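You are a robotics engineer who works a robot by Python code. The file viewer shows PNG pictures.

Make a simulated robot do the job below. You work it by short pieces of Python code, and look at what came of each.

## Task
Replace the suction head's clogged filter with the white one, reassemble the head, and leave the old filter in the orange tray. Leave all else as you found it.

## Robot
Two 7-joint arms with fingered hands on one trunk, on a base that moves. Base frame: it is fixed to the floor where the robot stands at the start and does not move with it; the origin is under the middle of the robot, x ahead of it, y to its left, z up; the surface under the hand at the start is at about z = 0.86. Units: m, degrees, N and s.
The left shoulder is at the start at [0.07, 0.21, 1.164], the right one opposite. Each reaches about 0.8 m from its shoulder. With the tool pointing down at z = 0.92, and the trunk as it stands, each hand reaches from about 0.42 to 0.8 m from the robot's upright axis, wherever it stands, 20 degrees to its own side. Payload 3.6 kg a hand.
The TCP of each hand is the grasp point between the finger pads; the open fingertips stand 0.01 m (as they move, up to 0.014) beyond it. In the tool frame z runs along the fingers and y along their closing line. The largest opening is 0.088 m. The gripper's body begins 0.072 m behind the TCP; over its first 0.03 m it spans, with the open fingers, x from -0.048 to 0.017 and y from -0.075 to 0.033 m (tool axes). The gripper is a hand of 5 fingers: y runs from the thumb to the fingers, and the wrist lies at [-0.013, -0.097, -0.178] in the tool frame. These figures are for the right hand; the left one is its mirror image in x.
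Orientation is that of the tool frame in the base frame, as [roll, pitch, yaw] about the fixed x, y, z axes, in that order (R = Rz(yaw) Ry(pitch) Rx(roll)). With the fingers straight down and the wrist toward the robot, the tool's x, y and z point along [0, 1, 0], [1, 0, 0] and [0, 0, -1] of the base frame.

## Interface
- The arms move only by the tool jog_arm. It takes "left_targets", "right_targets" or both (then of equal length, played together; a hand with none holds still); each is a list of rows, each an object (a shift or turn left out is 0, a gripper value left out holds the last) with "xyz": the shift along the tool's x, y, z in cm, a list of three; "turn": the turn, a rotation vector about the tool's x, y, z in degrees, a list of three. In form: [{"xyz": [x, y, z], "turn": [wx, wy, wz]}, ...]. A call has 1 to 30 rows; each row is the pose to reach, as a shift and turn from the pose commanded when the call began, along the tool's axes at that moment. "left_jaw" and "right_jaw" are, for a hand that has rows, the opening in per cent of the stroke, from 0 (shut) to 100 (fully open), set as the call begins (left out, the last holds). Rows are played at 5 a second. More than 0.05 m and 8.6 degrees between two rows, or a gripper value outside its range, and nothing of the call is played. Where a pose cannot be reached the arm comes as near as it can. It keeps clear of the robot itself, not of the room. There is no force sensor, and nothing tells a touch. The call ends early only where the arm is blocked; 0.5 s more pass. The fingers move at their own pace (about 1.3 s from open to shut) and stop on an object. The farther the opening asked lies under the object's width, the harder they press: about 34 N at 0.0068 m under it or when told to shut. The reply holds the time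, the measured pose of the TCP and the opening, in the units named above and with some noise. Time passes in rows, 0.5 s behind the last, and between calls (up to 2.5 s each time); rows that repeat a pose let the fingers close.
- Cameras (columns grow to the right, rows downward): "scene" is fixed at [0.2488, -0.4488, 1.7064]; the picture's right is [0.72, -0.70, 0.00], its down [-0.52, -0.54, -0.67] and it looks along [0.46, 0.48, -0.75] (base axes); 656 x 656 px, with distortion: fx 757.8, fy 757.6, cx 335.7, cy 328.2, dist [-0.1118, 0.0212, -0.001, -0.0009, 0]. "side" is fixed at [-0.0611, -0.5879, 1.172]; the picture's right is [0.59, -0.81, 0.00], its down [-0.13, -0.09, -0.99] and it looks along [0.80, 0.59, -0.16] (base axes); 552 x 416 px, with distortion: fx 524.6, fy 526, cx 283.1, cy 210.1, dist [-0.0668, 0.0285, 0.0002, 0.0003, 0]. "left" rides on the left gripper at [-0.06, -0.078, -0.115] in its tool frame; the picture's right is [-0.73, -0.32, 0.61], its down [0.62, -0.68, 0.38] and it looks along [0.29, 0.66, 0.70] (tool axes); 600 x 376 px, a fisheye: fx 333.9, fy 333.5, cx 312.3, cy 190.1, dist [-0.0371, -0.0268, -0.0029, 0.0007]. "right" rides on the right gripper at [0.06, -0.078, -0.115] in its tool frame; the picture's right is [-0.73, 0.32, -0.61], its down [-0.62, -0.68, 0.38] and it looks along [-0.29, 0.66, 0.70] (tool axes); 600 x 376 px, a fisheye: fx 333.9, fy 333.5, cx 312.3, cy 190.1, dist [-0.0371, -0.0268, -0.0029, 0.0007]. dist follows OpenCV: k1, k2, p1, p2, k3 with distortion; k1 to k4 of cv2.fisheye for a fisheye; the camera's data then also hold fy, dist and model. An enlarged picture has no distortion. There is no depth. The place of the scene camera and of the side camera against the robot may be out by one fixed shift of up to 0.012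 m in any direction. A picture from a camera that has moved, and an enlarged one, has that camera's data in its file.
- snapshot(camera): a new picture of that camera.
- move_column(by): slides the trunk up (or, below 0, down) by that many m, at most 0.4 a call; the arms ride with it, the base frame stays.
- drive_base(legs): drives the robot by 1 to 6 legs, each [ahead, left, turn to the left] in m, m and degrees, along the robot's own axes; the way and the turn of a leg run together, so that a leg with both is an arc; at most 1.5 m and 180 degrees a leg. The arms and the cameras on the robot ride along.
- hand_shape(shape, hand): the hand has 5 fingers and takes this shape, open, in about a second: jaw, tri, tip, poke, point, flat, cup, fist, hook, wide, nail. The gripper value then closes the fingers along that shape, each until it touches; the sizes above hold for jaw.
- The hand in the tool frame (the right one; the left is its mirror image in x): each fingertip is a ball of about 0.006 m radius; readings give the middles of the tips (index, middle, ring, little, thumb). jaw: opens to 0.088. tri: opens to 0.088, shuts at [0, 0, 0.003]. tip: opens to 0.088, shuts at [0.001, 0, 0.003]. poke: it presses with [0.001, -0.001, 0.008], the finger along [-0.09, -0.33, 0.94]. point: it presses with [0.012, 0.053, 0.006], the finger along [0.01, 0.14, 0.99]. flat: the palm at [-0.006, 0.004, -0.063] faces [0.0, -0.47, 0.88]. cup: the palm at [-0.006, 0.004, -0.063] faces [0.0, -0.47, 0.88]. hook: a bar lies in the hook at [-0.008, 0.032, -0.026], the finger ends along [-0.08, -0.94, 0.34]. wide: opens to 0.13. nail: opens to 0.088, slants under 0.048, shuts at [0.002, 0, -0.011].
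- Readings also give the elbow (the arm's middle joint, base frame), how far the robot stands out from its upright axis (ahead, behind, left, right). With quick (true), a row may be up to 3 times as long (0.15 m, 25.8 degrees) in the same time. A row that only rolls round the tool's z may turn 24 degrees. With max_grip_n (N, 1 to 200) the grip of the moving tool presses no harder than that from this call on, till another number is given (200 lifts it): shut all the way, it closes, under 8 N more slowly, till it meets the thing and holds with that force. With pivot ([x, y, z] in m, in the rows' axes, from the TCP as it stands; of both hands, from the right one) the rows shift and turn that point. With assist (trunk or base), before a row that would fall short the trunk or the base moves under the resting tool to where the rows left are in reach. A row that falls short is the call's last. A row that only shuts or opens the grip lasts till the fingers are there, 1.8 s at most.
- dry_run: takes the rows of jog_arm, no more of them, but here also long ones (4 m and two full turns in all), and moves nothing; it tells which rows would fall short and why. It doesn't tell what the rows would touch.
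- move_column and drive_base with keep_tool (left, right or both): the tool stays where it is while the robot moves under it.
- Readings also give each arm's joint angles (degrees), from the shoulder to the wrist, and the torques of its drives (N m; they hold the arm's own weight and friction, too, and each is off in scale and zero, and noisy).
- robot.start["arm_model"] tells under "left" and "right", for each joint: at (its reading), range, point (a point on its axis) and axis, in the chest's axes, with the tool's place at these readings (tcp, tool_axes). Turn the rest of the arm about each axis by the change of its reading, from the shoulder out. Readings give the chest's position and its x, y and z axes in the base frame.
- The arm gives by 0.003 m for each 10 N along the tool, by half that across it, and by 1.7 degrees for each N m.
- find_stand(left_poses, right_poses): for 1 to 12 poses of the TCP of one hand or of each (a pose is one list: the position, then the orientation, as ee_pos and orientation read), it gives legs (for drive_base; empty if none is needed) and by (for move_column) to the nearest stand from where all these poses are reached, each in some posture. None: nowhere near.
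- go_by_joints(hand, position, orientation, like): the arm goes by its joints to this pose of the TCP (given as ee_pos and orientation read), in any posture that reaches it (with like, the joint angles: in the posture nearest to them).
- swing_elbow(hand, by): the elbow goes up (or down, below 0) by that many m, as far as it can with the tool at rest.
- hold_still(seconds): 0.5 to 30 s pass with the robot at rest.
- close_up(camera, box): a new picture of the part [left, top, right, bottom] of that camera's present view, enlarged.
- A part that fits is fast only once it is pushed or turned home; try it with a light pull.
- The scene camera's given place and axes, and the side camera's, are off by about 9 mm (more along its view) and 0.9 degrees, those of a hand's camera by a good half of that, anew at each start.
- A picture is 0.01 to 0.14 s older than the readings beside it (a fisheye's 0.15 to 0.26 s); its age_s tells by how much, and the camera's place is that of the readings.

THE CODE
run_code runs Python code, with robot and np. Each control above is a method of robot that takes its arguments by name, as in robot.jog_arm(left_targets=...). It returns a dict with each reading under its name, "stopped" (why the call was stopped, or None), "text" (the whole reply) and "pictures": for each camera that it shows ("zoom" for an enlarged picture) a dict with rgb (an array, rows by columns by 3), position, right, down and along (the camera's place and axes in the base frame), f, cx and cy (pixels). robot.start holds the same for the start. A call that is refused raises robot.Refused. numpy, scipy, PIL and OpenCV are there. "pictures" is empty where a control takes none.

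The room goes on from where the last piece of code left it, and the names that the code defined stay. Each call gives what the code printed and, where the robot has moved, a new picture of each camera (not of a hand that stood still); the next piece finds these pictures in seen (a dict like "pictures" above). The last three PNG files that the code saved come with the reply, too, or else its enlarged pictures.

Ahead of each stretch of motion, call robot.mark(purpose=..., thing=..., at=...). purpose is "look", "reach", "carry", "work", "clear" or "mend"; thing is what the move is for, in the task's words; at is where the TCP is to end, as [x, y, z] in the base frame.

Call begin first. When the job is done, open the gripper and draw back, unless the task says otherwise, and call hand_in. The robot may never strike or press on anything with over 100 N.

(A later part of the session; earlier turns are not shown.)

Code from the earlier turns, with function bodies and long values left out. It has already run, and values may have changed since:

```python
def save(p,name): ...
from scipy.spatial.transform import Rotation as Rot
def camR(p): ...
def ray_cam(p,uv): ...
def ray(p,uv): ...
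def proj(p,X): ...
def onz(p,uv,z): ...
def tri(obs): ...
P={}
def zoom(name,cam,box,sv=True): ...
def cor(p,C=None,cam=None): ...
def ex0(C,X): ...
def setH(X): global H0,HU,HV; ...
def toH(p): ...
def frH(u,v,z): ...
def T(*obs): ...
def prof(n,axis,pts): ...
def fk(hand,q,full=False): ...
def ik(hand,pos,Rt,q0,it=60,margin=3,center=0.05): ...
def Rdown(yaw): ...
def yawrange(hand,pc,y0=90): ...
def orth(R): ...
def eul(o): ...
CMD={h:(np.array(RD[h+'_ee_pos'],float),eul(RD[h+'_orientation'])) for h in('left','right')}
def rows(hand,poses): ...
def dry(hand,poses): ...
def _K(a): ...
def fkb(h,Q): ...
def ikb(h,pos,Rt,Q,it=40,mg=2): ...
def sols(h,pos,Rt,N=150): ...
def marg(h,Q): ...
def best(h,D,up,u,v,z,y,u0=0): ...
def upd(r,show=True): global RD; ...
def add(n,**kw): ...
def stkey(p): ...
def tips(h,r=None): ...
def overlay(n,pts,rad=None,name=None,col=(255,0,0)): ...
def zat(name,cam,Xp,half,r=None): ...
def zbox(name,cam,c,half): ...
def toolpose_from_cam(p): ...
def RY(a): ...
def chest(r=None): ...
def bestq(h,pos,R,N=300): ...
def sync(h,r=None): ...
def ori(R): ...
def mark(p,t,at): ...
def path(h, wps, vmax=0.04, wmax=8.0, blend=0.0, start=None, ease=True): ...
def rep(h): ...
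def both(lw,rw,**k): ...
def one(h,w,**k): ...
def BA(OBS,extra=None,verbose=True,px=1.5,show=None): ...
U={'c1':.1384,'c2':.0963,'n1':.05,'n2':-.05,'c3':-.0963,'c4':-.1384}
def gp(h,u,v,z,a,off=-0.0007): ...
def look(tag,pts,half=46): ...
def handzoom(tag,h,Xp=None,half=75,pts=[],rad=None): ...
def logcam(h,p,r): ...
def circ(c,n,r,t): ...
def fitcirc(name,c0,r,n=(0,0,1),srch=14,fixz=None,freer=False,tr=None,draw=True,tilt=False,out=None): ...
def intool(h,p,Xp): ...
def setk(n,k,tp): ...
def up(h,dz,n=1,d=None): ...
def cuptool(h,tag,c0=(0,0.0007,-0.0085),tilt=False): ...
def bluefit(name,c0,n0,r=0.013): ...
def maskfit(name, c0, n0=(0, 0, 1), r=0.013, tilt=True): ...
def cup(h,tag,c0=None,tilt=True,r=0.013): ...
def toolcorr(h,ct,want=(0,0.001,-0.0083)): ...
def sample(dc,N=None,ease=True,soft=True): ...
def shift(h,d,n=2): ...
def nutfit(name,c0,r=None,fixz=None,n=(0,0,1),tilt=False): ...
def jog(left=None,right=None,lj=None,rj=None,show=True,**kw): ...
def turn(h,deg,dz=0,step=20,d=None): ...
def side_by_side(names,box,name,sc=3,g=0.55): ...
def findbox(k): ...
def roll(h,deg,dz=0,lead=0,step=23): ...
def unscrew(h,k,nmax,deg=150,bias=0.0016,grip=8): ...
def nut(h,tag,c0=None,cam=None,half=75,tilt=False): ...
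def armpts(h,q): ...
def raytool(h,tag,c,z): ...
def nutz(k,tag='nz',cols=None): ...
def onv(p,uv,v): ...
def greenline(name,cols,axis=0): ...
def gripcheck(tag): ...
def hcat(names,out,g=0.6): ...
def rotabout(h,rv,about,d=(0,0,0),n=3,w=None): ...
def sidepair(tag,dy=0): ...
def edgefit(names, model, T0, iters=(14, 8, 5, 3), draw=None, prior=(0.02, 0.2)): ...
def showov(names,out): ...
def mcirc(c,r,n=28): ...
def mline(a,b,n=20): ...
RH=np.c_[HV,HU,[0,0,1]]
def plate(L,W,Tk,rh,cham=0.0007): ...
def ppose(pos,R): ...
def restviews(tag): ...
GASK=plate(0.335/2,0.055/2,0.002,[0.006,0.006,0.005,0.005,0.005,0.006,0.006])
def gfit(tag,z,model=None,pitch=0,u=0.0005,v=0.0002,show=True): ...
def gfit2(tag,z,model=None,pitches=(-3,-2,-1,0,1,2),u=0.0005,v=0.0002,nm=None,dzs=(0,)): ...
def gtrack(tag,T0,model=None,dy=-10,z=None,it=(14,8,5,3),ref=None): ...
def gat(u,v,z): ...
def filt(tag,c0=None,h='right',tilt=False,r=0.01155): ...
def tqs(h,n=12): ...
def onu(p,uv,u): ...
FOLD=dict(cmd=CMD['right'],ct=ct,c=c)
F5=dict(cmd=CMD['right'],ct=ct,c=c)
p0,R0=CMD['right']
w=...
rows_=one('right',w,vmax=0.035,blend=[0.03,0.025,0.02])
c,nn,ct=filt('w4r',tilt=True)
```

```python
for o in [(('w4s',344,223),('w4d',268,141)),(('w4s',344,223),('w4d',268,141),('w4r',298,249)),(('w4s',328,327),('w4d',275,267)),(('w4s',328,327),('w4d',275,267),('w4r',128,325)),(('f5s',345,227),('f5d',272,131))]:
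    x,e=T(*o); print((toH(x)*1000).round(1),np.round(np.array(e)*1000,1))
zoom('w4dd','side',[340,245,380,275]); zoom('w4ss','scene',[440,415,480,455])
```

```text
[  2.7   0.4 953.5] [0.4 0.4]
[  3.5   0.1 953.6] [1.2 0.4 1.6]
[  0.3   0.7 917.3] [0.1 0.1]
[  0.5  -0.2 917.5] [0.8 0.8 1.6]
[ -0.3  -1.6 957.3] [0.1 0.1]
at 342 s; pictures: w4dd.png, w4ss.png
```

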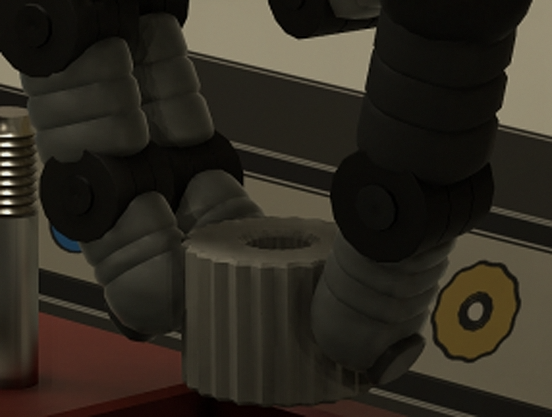

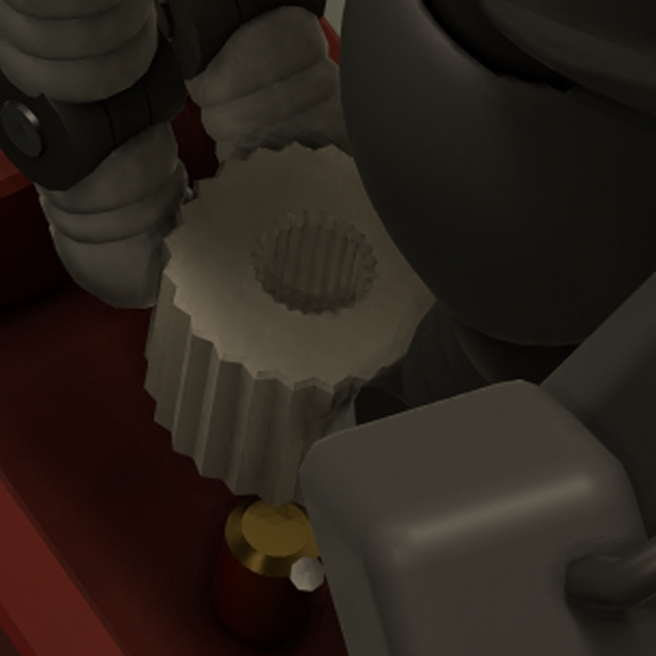

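```python
p0,R0=CMD['right']
jog(right=shift('right',-HU*0.0024+np.array([0,0,-0.016]),4))
zat('w5d','side',frH(0,0,.93),25); zat('w5s','scene',frH(0,0,.93),25); zat('w5r','right',frH(0,0,.93),75)
c,r,nn,e=fitcirc('w5s',frH(0.0003,0.0005,.9375),0.0045,srch=10,fixz=0.9375,freer=True,draw=False); print(toH(c),r,e)
for n in('w5d','w5s','w5r'):
    overlay(n,[frH(0.0004,0.0005,z) for z in (.9375,.9195,.9173)]+list(circ(frH(0.0004,0.0005,.9375),np.array([0,0,1.]),0.0116,np.linspace(0,6.28,24))))
```

```text
right H [ -1.4  -0.4 933.1] err [ 0.1 -0.7 -0.9] rot [-0.  0. -0.] w 0.0152 q [77.0, 16.2, -101.3, 62.9, 118.5, -46.8, -59.5] tq [21.09, -0.18, 4.64, 0.76, 0.18, 0.23, 0.07]
[-0.      0.0003  0.9375] 0.004285891985159485 0.6398219330153077
at 344 s; pictures: scene, right, side, w5d.png, w5s.png, w5r.png
```

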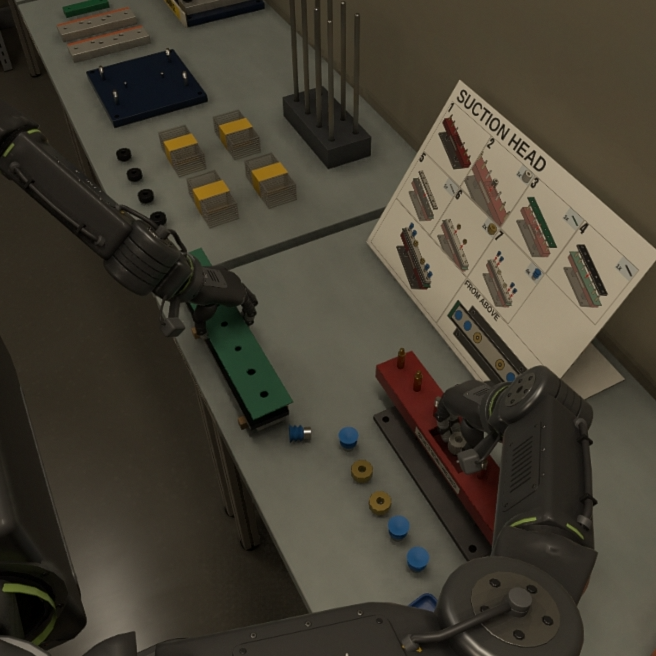

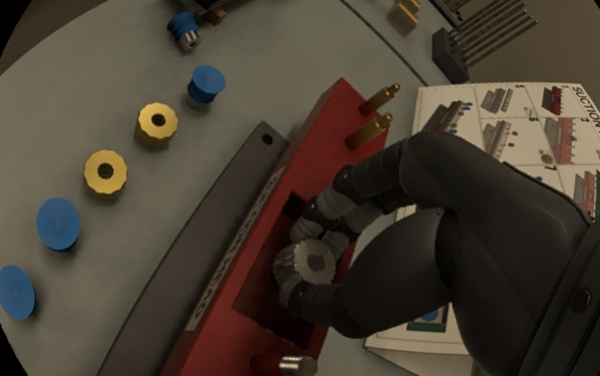

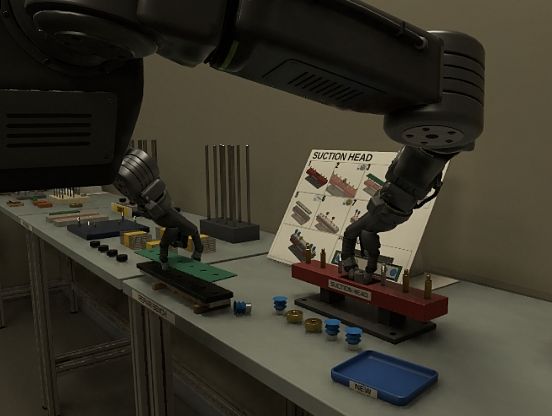

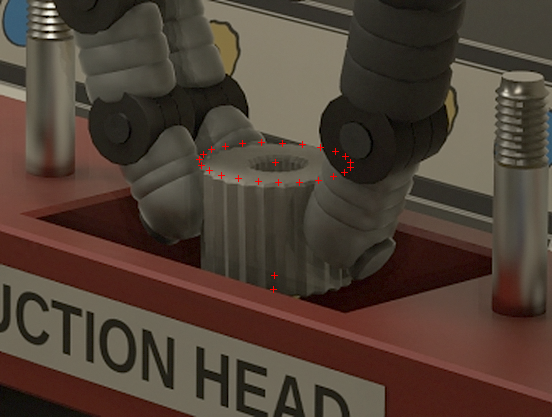

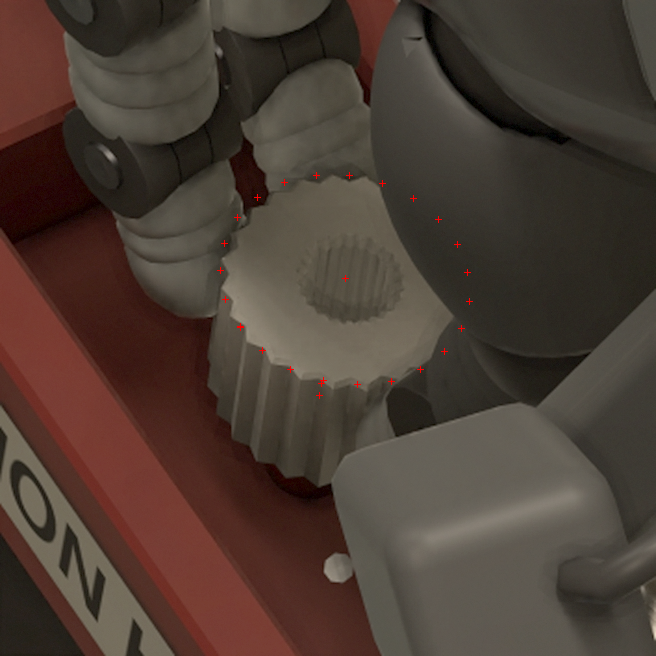

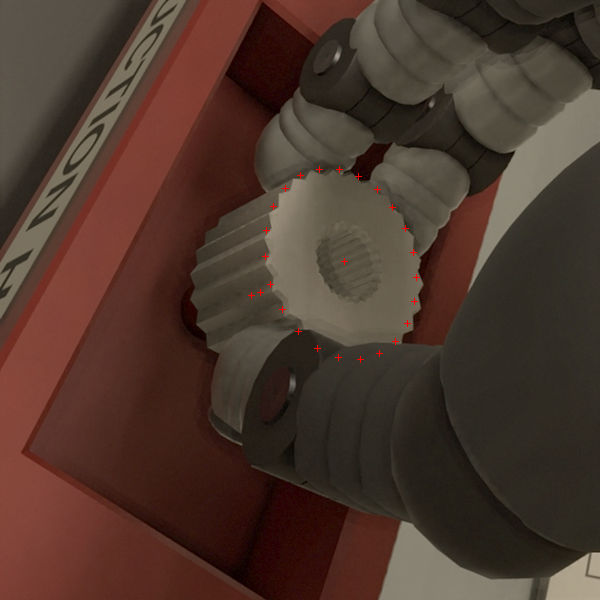

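```python
p0,R0=CMD['right']; d=HU*0.0002-HV*0.0002
mark('work','white filter',p0+[0,0,-0.016])
jog(right=[(p0+d+[0,0,-z],R0) for z in (0.002,0.004,0.0065,0.0095,0.0125,0.015,0.016,0.016)])
def fcheck(tag,z=0.9235):
    zat(tag+'d','side',frH(0,0,.93),25); zat(tag+'s','scene',frH(0,0,.93),25); zat(tag+'r','right',frH(0,0,.93),75)
    for n in(tag+'d',tag+'s',tag+'r'):
        overlay(n,[frH(0.0002,0.0004,z)]+list(circ(frH(0.0002,0.0004,z),np.array([0,0,1.]),0.0116,np.linspace(0,6.28,24))))
fcheck('w6')
```

```text
right H [ -0.9  -0.4 919.6] err [ 0.4 -0.5  1.6] rot [ 0.1 -0.  -0. ] w 0.0156 q [74.9, 15.4, -100.6, 60.6, 118.3, -46.7, -61.5] tq [17.2, 0.22, 3.47, -0.12, -0.28, -0.04, -0.12]
at 345 s; pictures: scene, right, side, w6d.png, w6s.png, w6r.png
```

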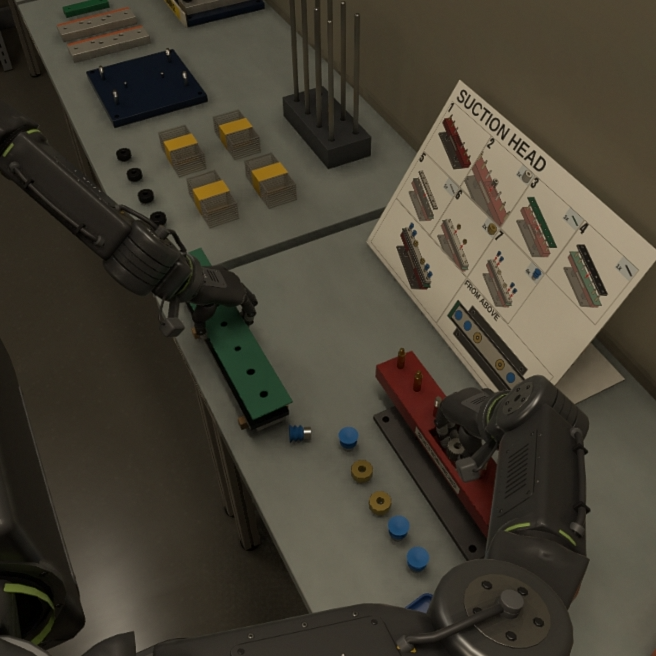

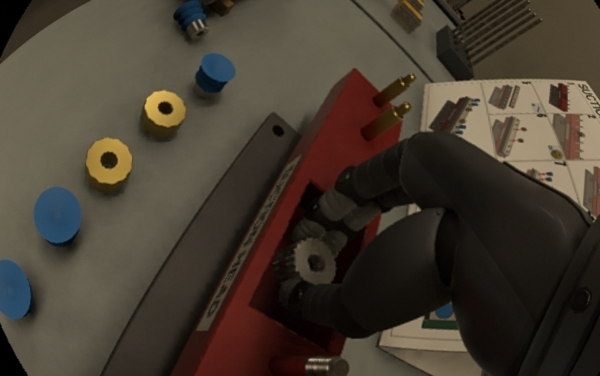

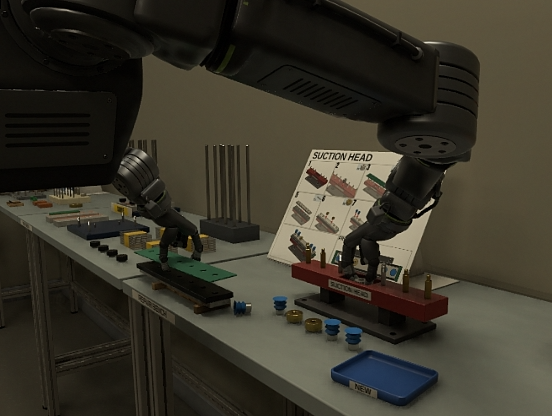

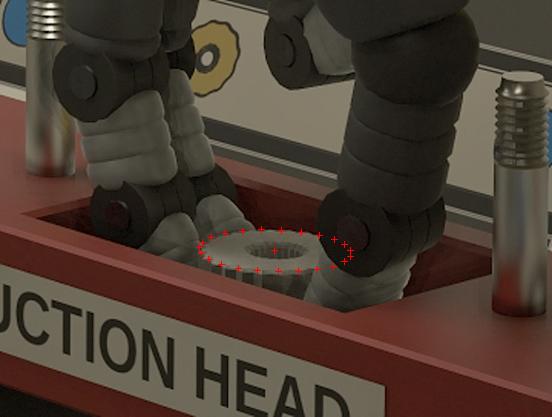

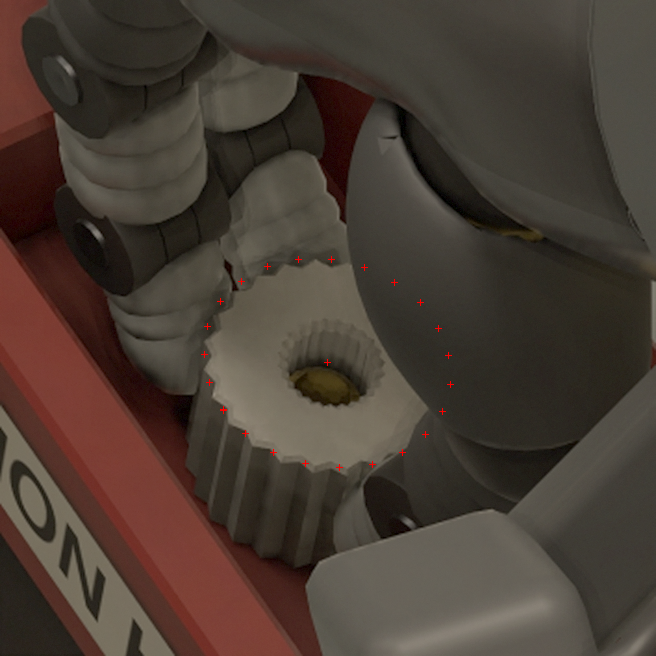

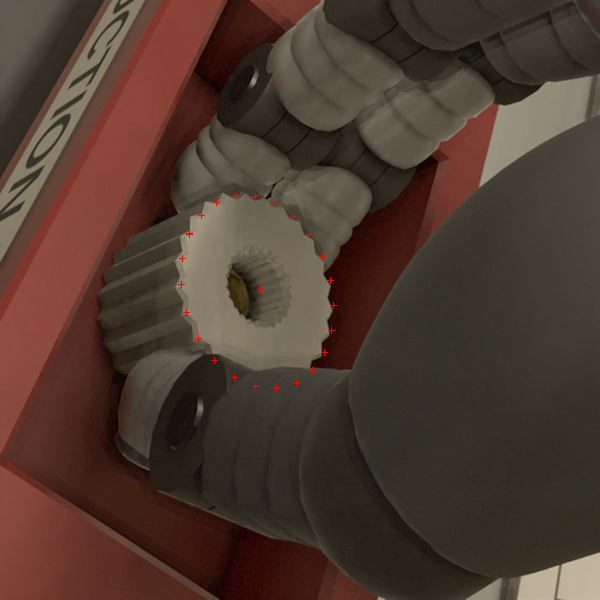

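```python
p0,R0=CMD['right']
jog(right=[(p0+[0,0,-0.0025],R0)]*2)
jog(right=[(p0+[0,0,0.002],R0),(p0+[0,0,0.004],R0),(p0+[0,0,0.004],R0)])
fcheck('w7')
```

```text
right H [ -0.   -1.3 919.2] err [ 1.3 -1.4  3.7] rot [ 0.1 -0.   0.1] w 0.0161 q [74.7, 15.2, -100.5, 60.3, 118.3, -46.7, -61.7] tq [14.34, 0.78, 1.99, -0.49, -0.56, -0.15, -0.16]
right H [ -0.4  -0.5 921.9] err [ 0.9 -0.6 -0.1] rot [-0.   0.3 -0. ] w 0.016 q [75.0, 15.4, -100.4, 60.7, 118.1, -46.9, -61.2] tq [21.72, 1.82, 4.82, -0.13, -0.22, 0.12, 0.01]
at 347 s; pictures: scene, side, w7d.png, w7s.png, w7r.png
```

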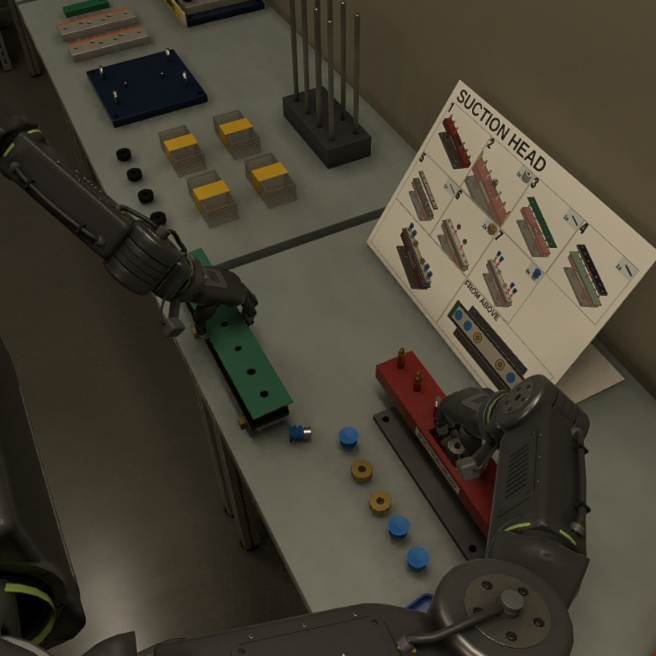

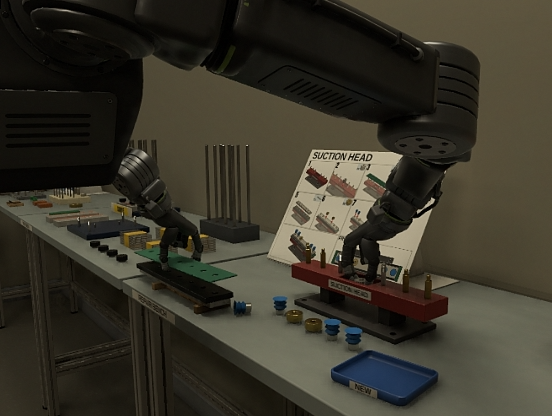

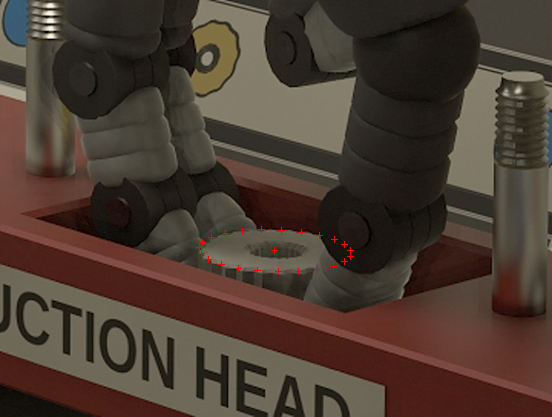

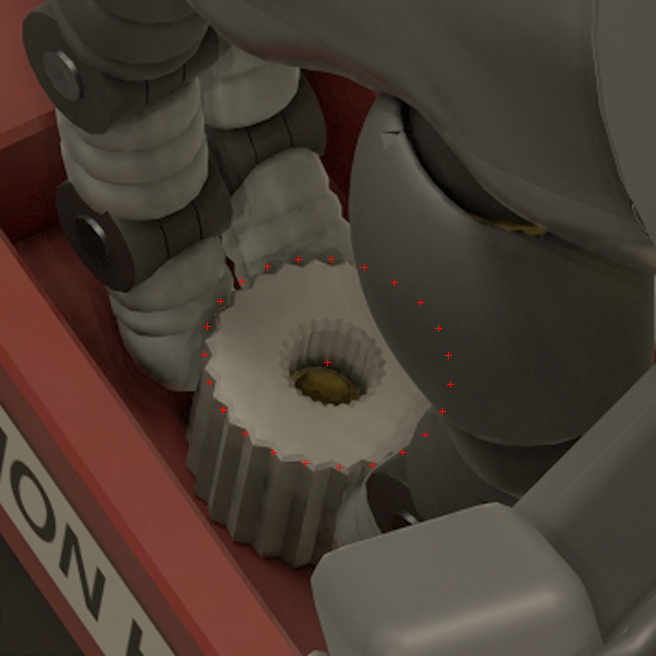

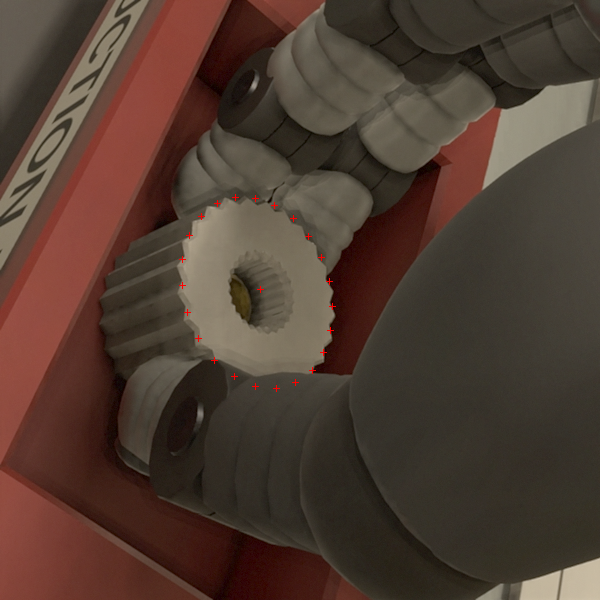

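```python
p0,R0=CMD['right']
mark('clear','white filter',gp('right',-.215,-.02,1.0,50)[0])
jog(right=[(p0+[0,0,-0.001],R0)]*2+[(p0+[0,0,z],R0) for z in (0.002,0.008,0.02,0.035)],rj=29)
fcheck('w8')
restviews('g11')
pos,R,e=edgefit(['g11s','g11d'],GASK,(frH(.3167,-.1793,.9226),Rot.from_rotvec(HV*-1.5,degrees=True).as_matrix()@RH),iters=(22,14,8,5,3)); print(ppose(pos,R),e); showov(['g11s','g11d'],'ov')
```

```text
right H [ -1.2  -0.3 955.3] err [ 0.1 -0.4 -1.7] rot [-0.   0.2 -0.1] w 0.0253 q [79.6, 17.3, -101.5, 65.6, 118.7, -47.5, -57.3] tq [20.92, 0.25, 5.19, 0.46, 0.29, 0.07, 0.02]
H [ 317.2 -179.2  922.4] pitch(left up) -1.52 roll(far up) 3.52 yaw 0.14 0.8637463801416718
at 349 s; pictures: scene, right, side, w8s.png, w8r.png, ov.png
```

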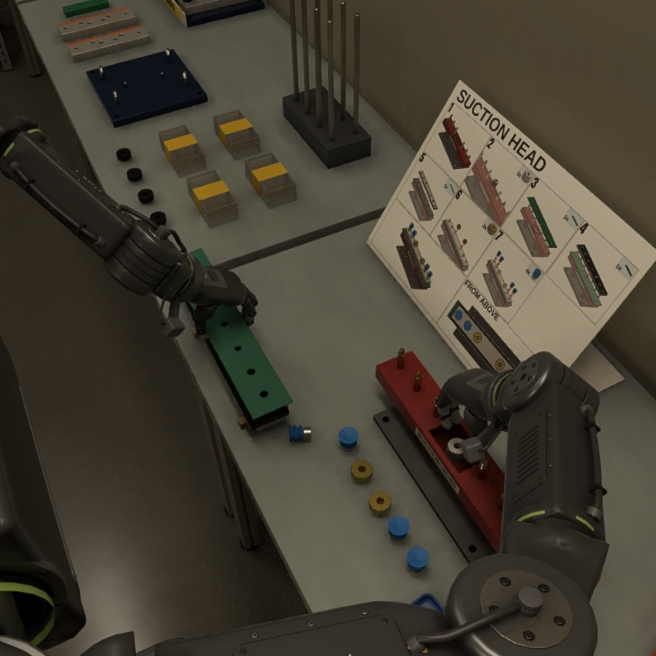

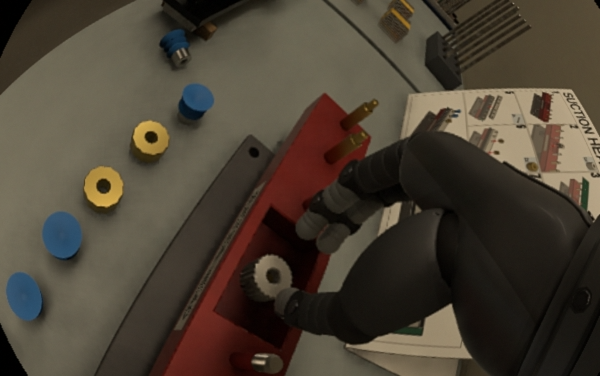

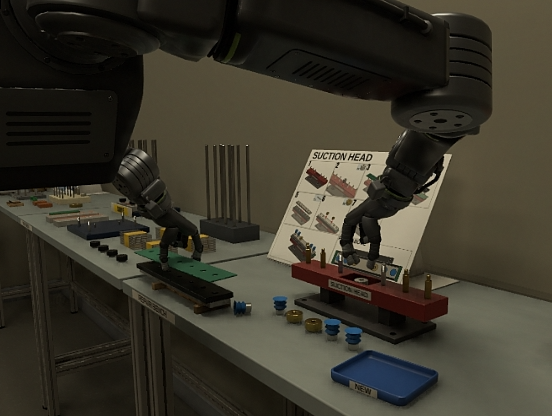

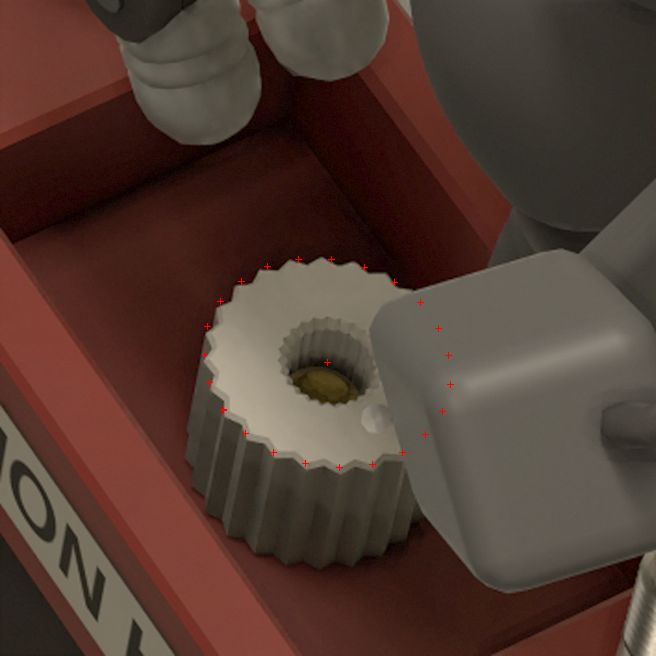

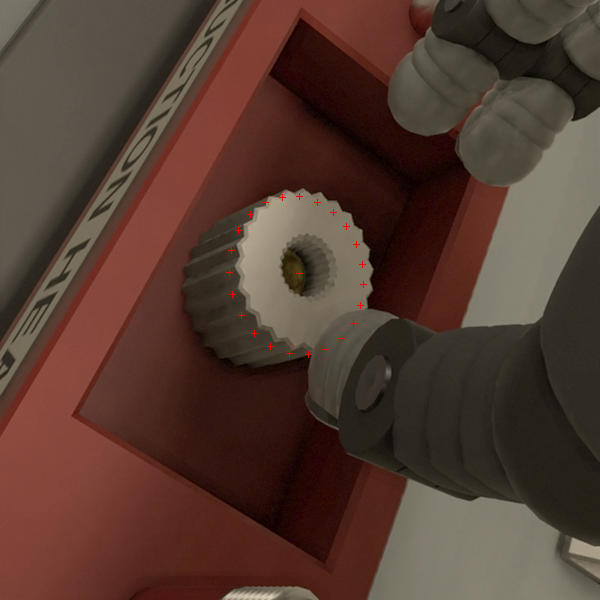

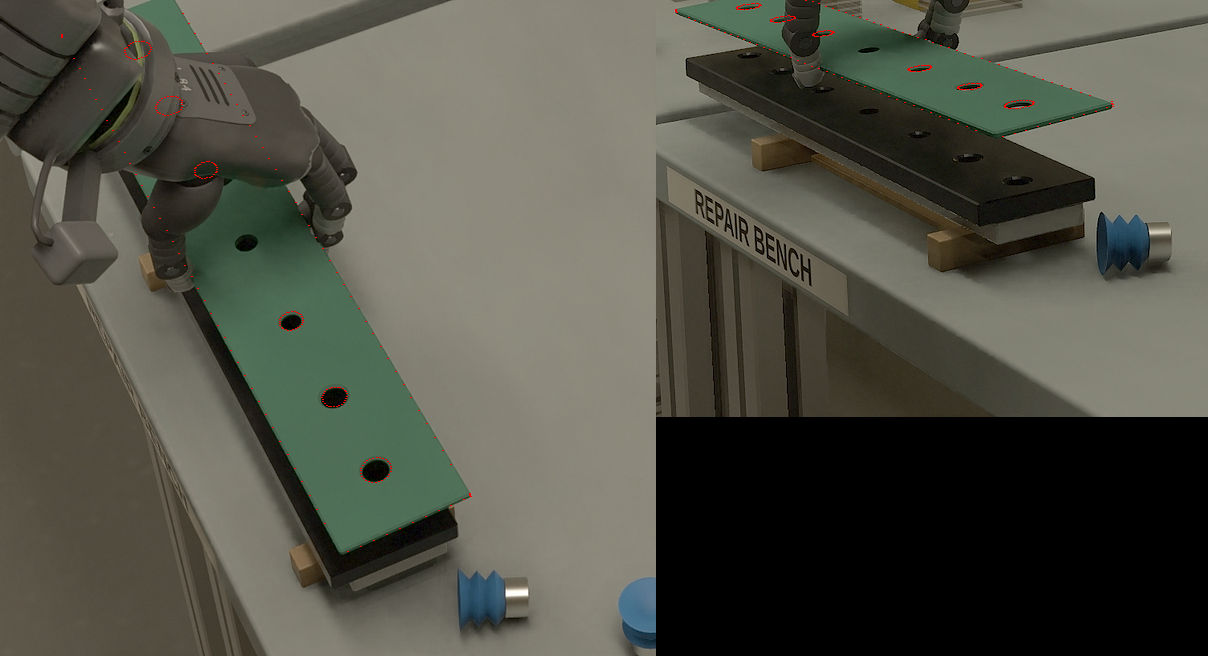

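```python
pL,RL=CMD['left']
Q=Rot.from_rotvec(HU*2.0,degrees=True).as_matrix()@Rot.from_rotvec(HV*1.4,degrees=True).as_matrix()
gc=frH(.3185,-.1795,.922)
GOFF=Q@(pL-gc); RG=Q@RL
wl=[gat(.30,-.17,.965),gat(.06,-.06,.995),gat(0,0,.995),gat(0,0,.973)]
wr=[(CMD['right'][0]+[0,0,0.05],CMD['right'][1]),gp('right',-.215,-.02,1.0,50,off=0)]
rl=one('left',wl,vmax=0.022,blend=[0.03,0.04,0.012]); rr=one('right',wr,vmax=0.04,blend=0.025)
print(len(rl),len(rr),dry('left',rl)['text'][:200])
print([np.round(j['range']) for j in robot.start['arm_model']['left']['joints']] if 'joints' in robot.start['arm_model']['left'] else robot.start['arm_model']['left'].keys())
```

```text
21 9 every row is in reach
left fingertips at the last pose, as now bent (base frame): [[0.732, -0.192, 0.964], [0.735, -0.179, 0.967], [0.709, -0.166, 1.022], [0.711, -0.157, 1.029], [0.68, -0.17, 0.97]]
dict_keys(['at', 'range', 'point', 'axis', 'slides', 'tcp', 'tool_axes'])
at 349 s; pictures: scene, side
```

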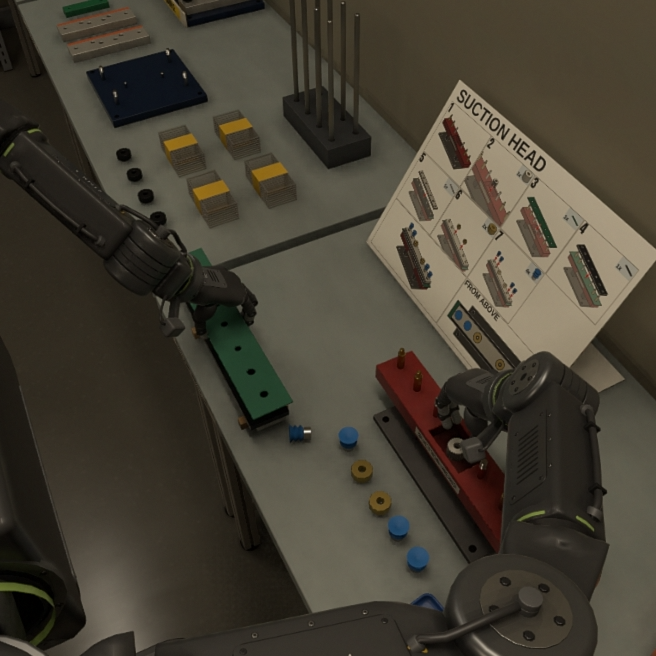

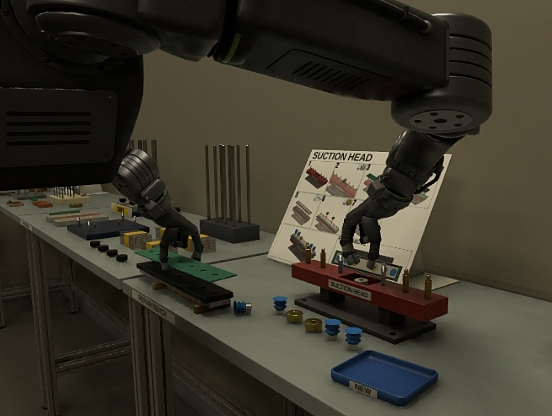

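```python
mark('carry','gasket',gat(0,0,.9284)[0])
jog(left=rl,right=rr,rj=48)
G12=gtrack('g12',(frH(0,0,.973),Rot.from_rotvec(HU*-2,degrees=True).as_matrix()@RH),dy=-16,it=(22,14,8,5,3))
```

```text
left H [ -3.3  -1.7 970.1] err [-0.4 -0.1 -0.8] rot [-0.   0.1 -0.3] w 0.0438 q [92.8, 10.5, -118.0, 87.7, 57.7, -67.7, 87.8] tq [14.35, 0.33, 5.39, -1.52, -0.61, -0.18, 0.14]
right H [-213.9  -19.9  999.3] err [ 1.1  0.1 -0.7] rot [ 0.2 -0.1  0.2] w 0.0404 q [96.5, 53.9, -118.9, 99.2, 97.7, -29.1, -11.8] tq [15.98, -1.31, 5.31, 0.45, -0.03, 0.31, 0.06]
g12 H [ -2.6   0.6 973.9] pitch(left up) -1.14 roll(far up) 3.75 yaw -0.55 0.86
at 355 s; pictures: scene, right, left, side, cmp.png, ov.png
```

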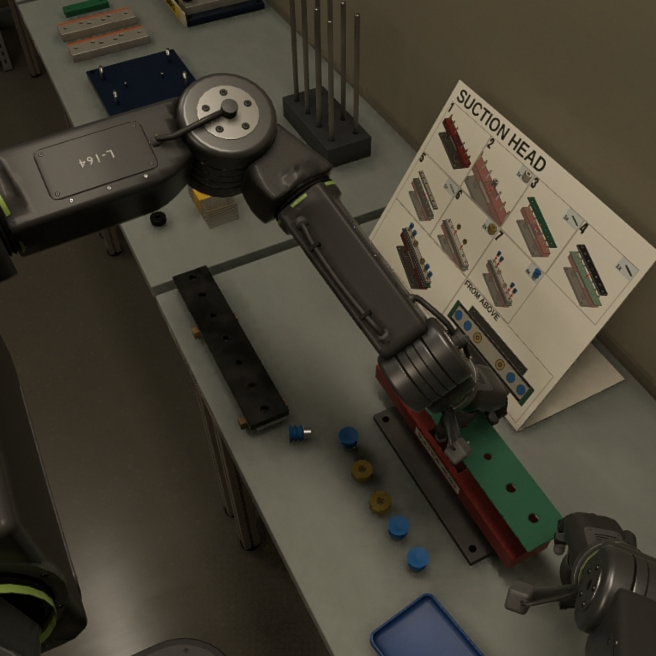

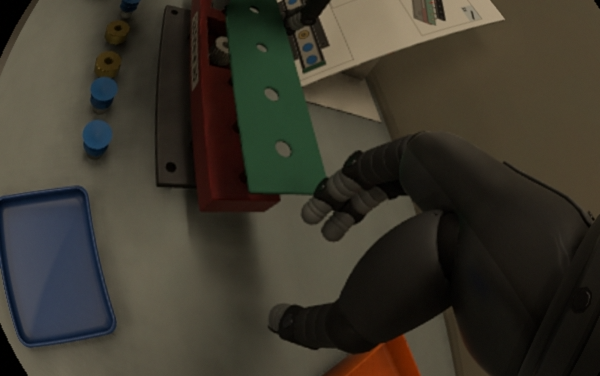

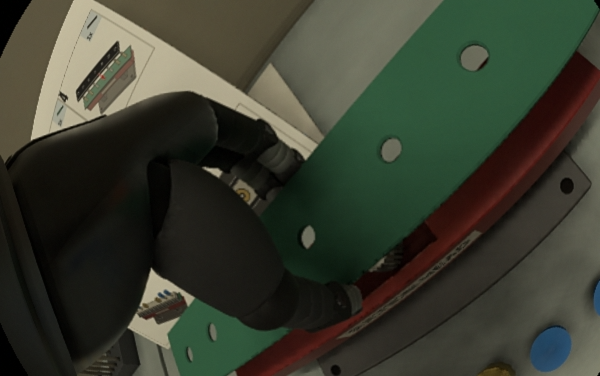

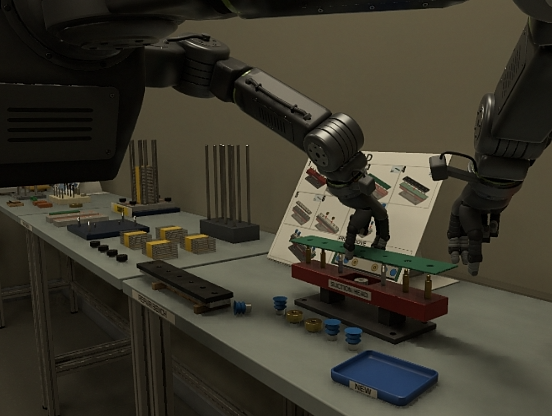

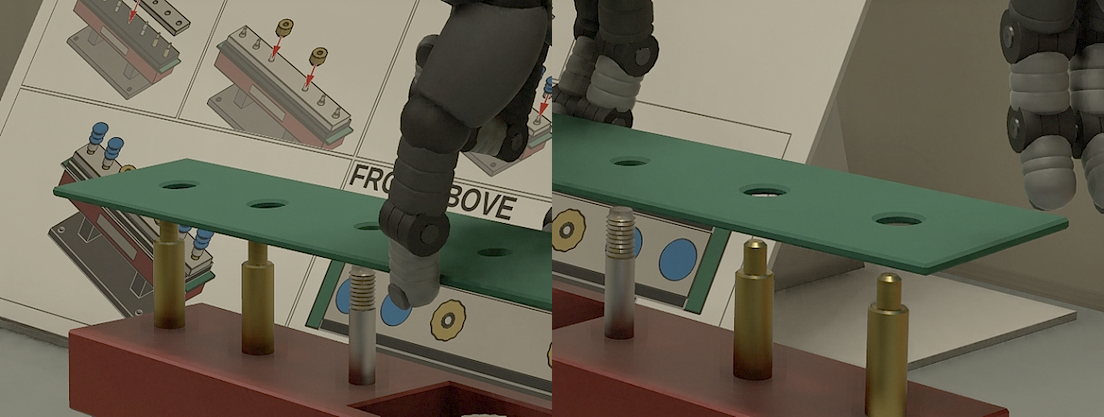

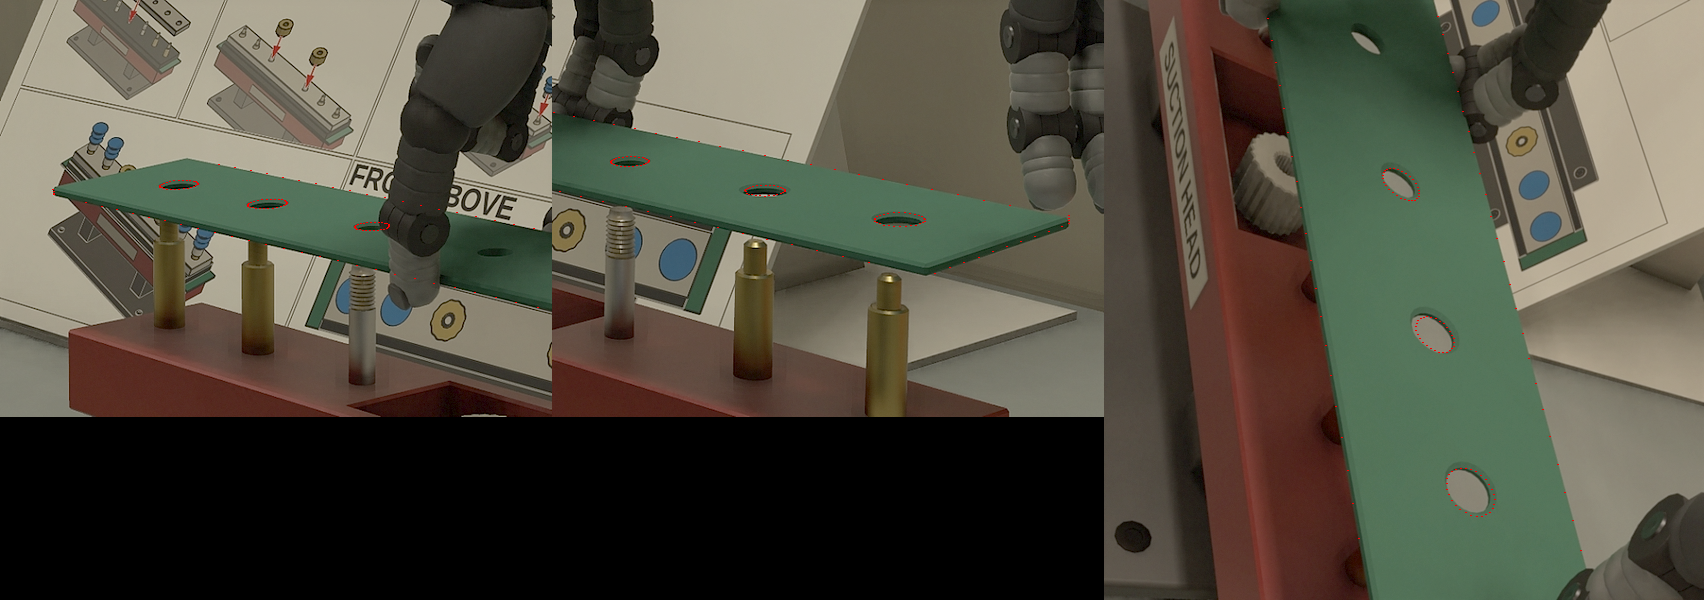

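```python
def pfit(tag,model,T0,it=(16,10,6,4,3),right=False,take=True):
    z=T0[0][2]
    if take:
        sidepair(tag,dy=-int(max(0,(z-0.935))*450)); zat(tag+'s','scene',T0[0]-HU*0.10,80); zat(tag+'e','right',T0[0]-HU*0.1,90)
    nm=[tag+'dL',tag+'dR',tag+'s']+([tag+'e'] if right else [])
    pos,R,e=edgefit(nm,model,T0,iters=it); showov(nm,'ov'); print(tag,ppose(pos,R),round(e,2)); return pos,R
G13=pfit('g13',GASK,G12)
pos,R,e=edgefit(['g0dL','g0dR','g0s'],GASK,(frH(0,0,.9284),RH),iters=(8,5,3)); print('ref',ppose(pos,R))
# barb tops by side + scene
BARB=[mcirc([0,u,0],0.003,20) for u in (U['c1'],U['c2'],U['c3'],U['c4'])]
for k in ('c1','c2','c3','c4'):
    print(k,proj(cor(P['g13dL' if U[k]>0 else 'g13dR']),frH(U[k],0,.9435)).round(1))
```

```text
g13 H [ -2.5   1.4 973.7] pitch(left up) -1.17 roll(far up) 3.78 yaw -0.67 0.83
ref H [  0.7   0.9 928.4] pitch(left up) 0.07 roll(far up) 1.71 yaw 0.08
c1 [[168.4 276.3]]
c2 [[257.2 300.7]]
c3 [[202.8 315.6]]
c4 [[336.6 352.3]]
at 355 s; pictures: cmp.png, ov.png
```

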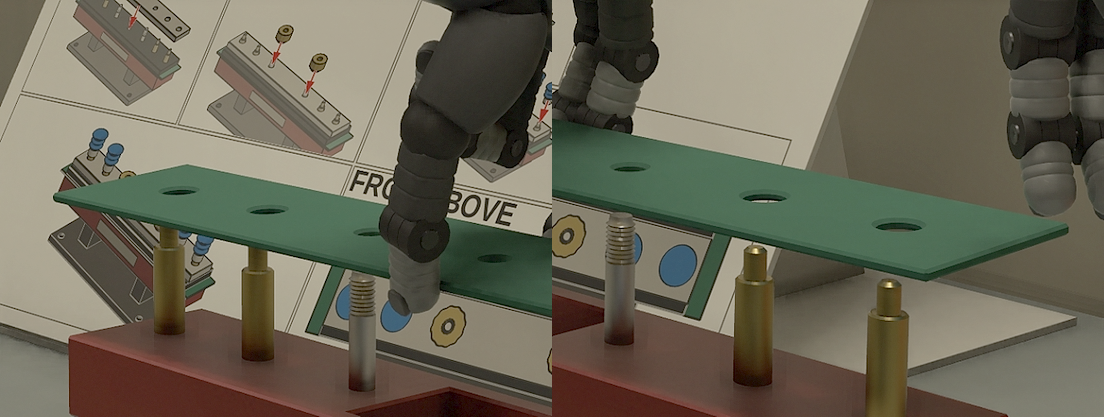

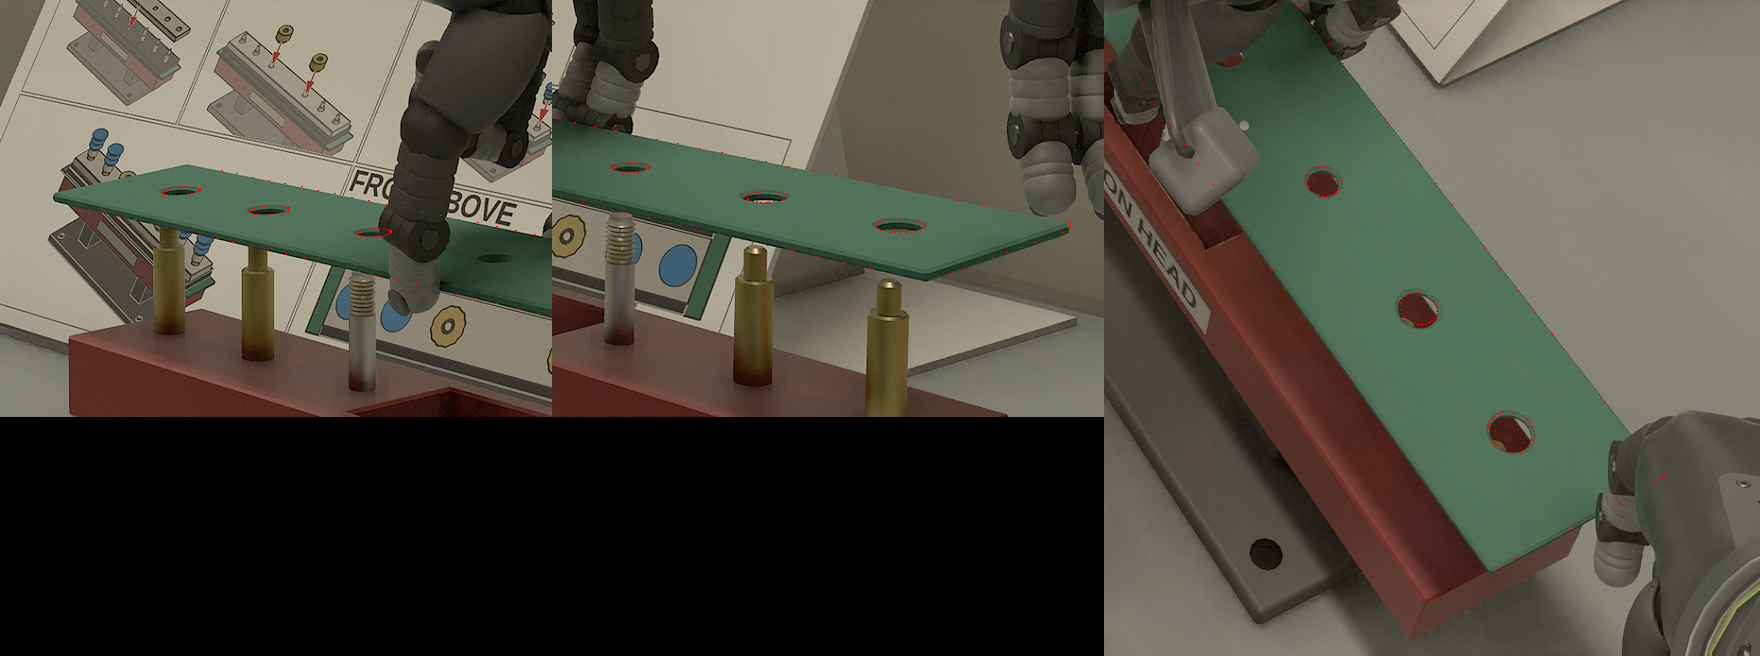

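```python
def fixto(h,T,u,v,z,pitch=0.0,rollv=0.0,yaw=0.0,n=4,gain=(1,1,1)):
    e=Rot.from_matrix(RH.T@T[1]).as_rotvec(degrees=True)
    rv=HV*(pitch-e[0])*gain[0]+HU*(-rollv-e[1])*gain[1]+np.array([0,0,1.])*(yaw-e[2])*gain[2]
    d=frH(u,v,z)-T[0]
    return rotabout(h,rv,T[0],d=d,n=n),(T[0]+d,Rot.from_rotvec(rv,degrees=True).as_matrix()@T[1])
r1,T1=fixto('left',G13,.0005,.0007,.969,pitch=0.07,rollv=2.8,yaw=0.05,n=3)
rows_=r1[:2]+[(r1[-1][0]+[0,0,-z],r1[-1][1]) for z in (0.003,0.006,0.0075,0.0076)]
jog(left=rows_)
G14=pfit('g14',GASK,(T1[0]+[0,0,-0.0076],T1[1]))
```

```text
left H [  1.8  -3.7 958.2] err [ 1.6 -1.5 -0.5] rot [-0.1 -0.1  0.2] w 0.0438 q [91.3, 9.8, -118.5, 86.0, 57.8, -68.3, 87.5] tq [14.55, 0.53, 5.17, -1.5, -0.46, -0.26, 0.05]
g14 H [  0.7   0.2 961. ] pitch(left up) 0.27 roll(far up) 3.08 yaw 0.16 0.9
at 357 s; pictures: scene, left, side, cmp.png, ov.png
```

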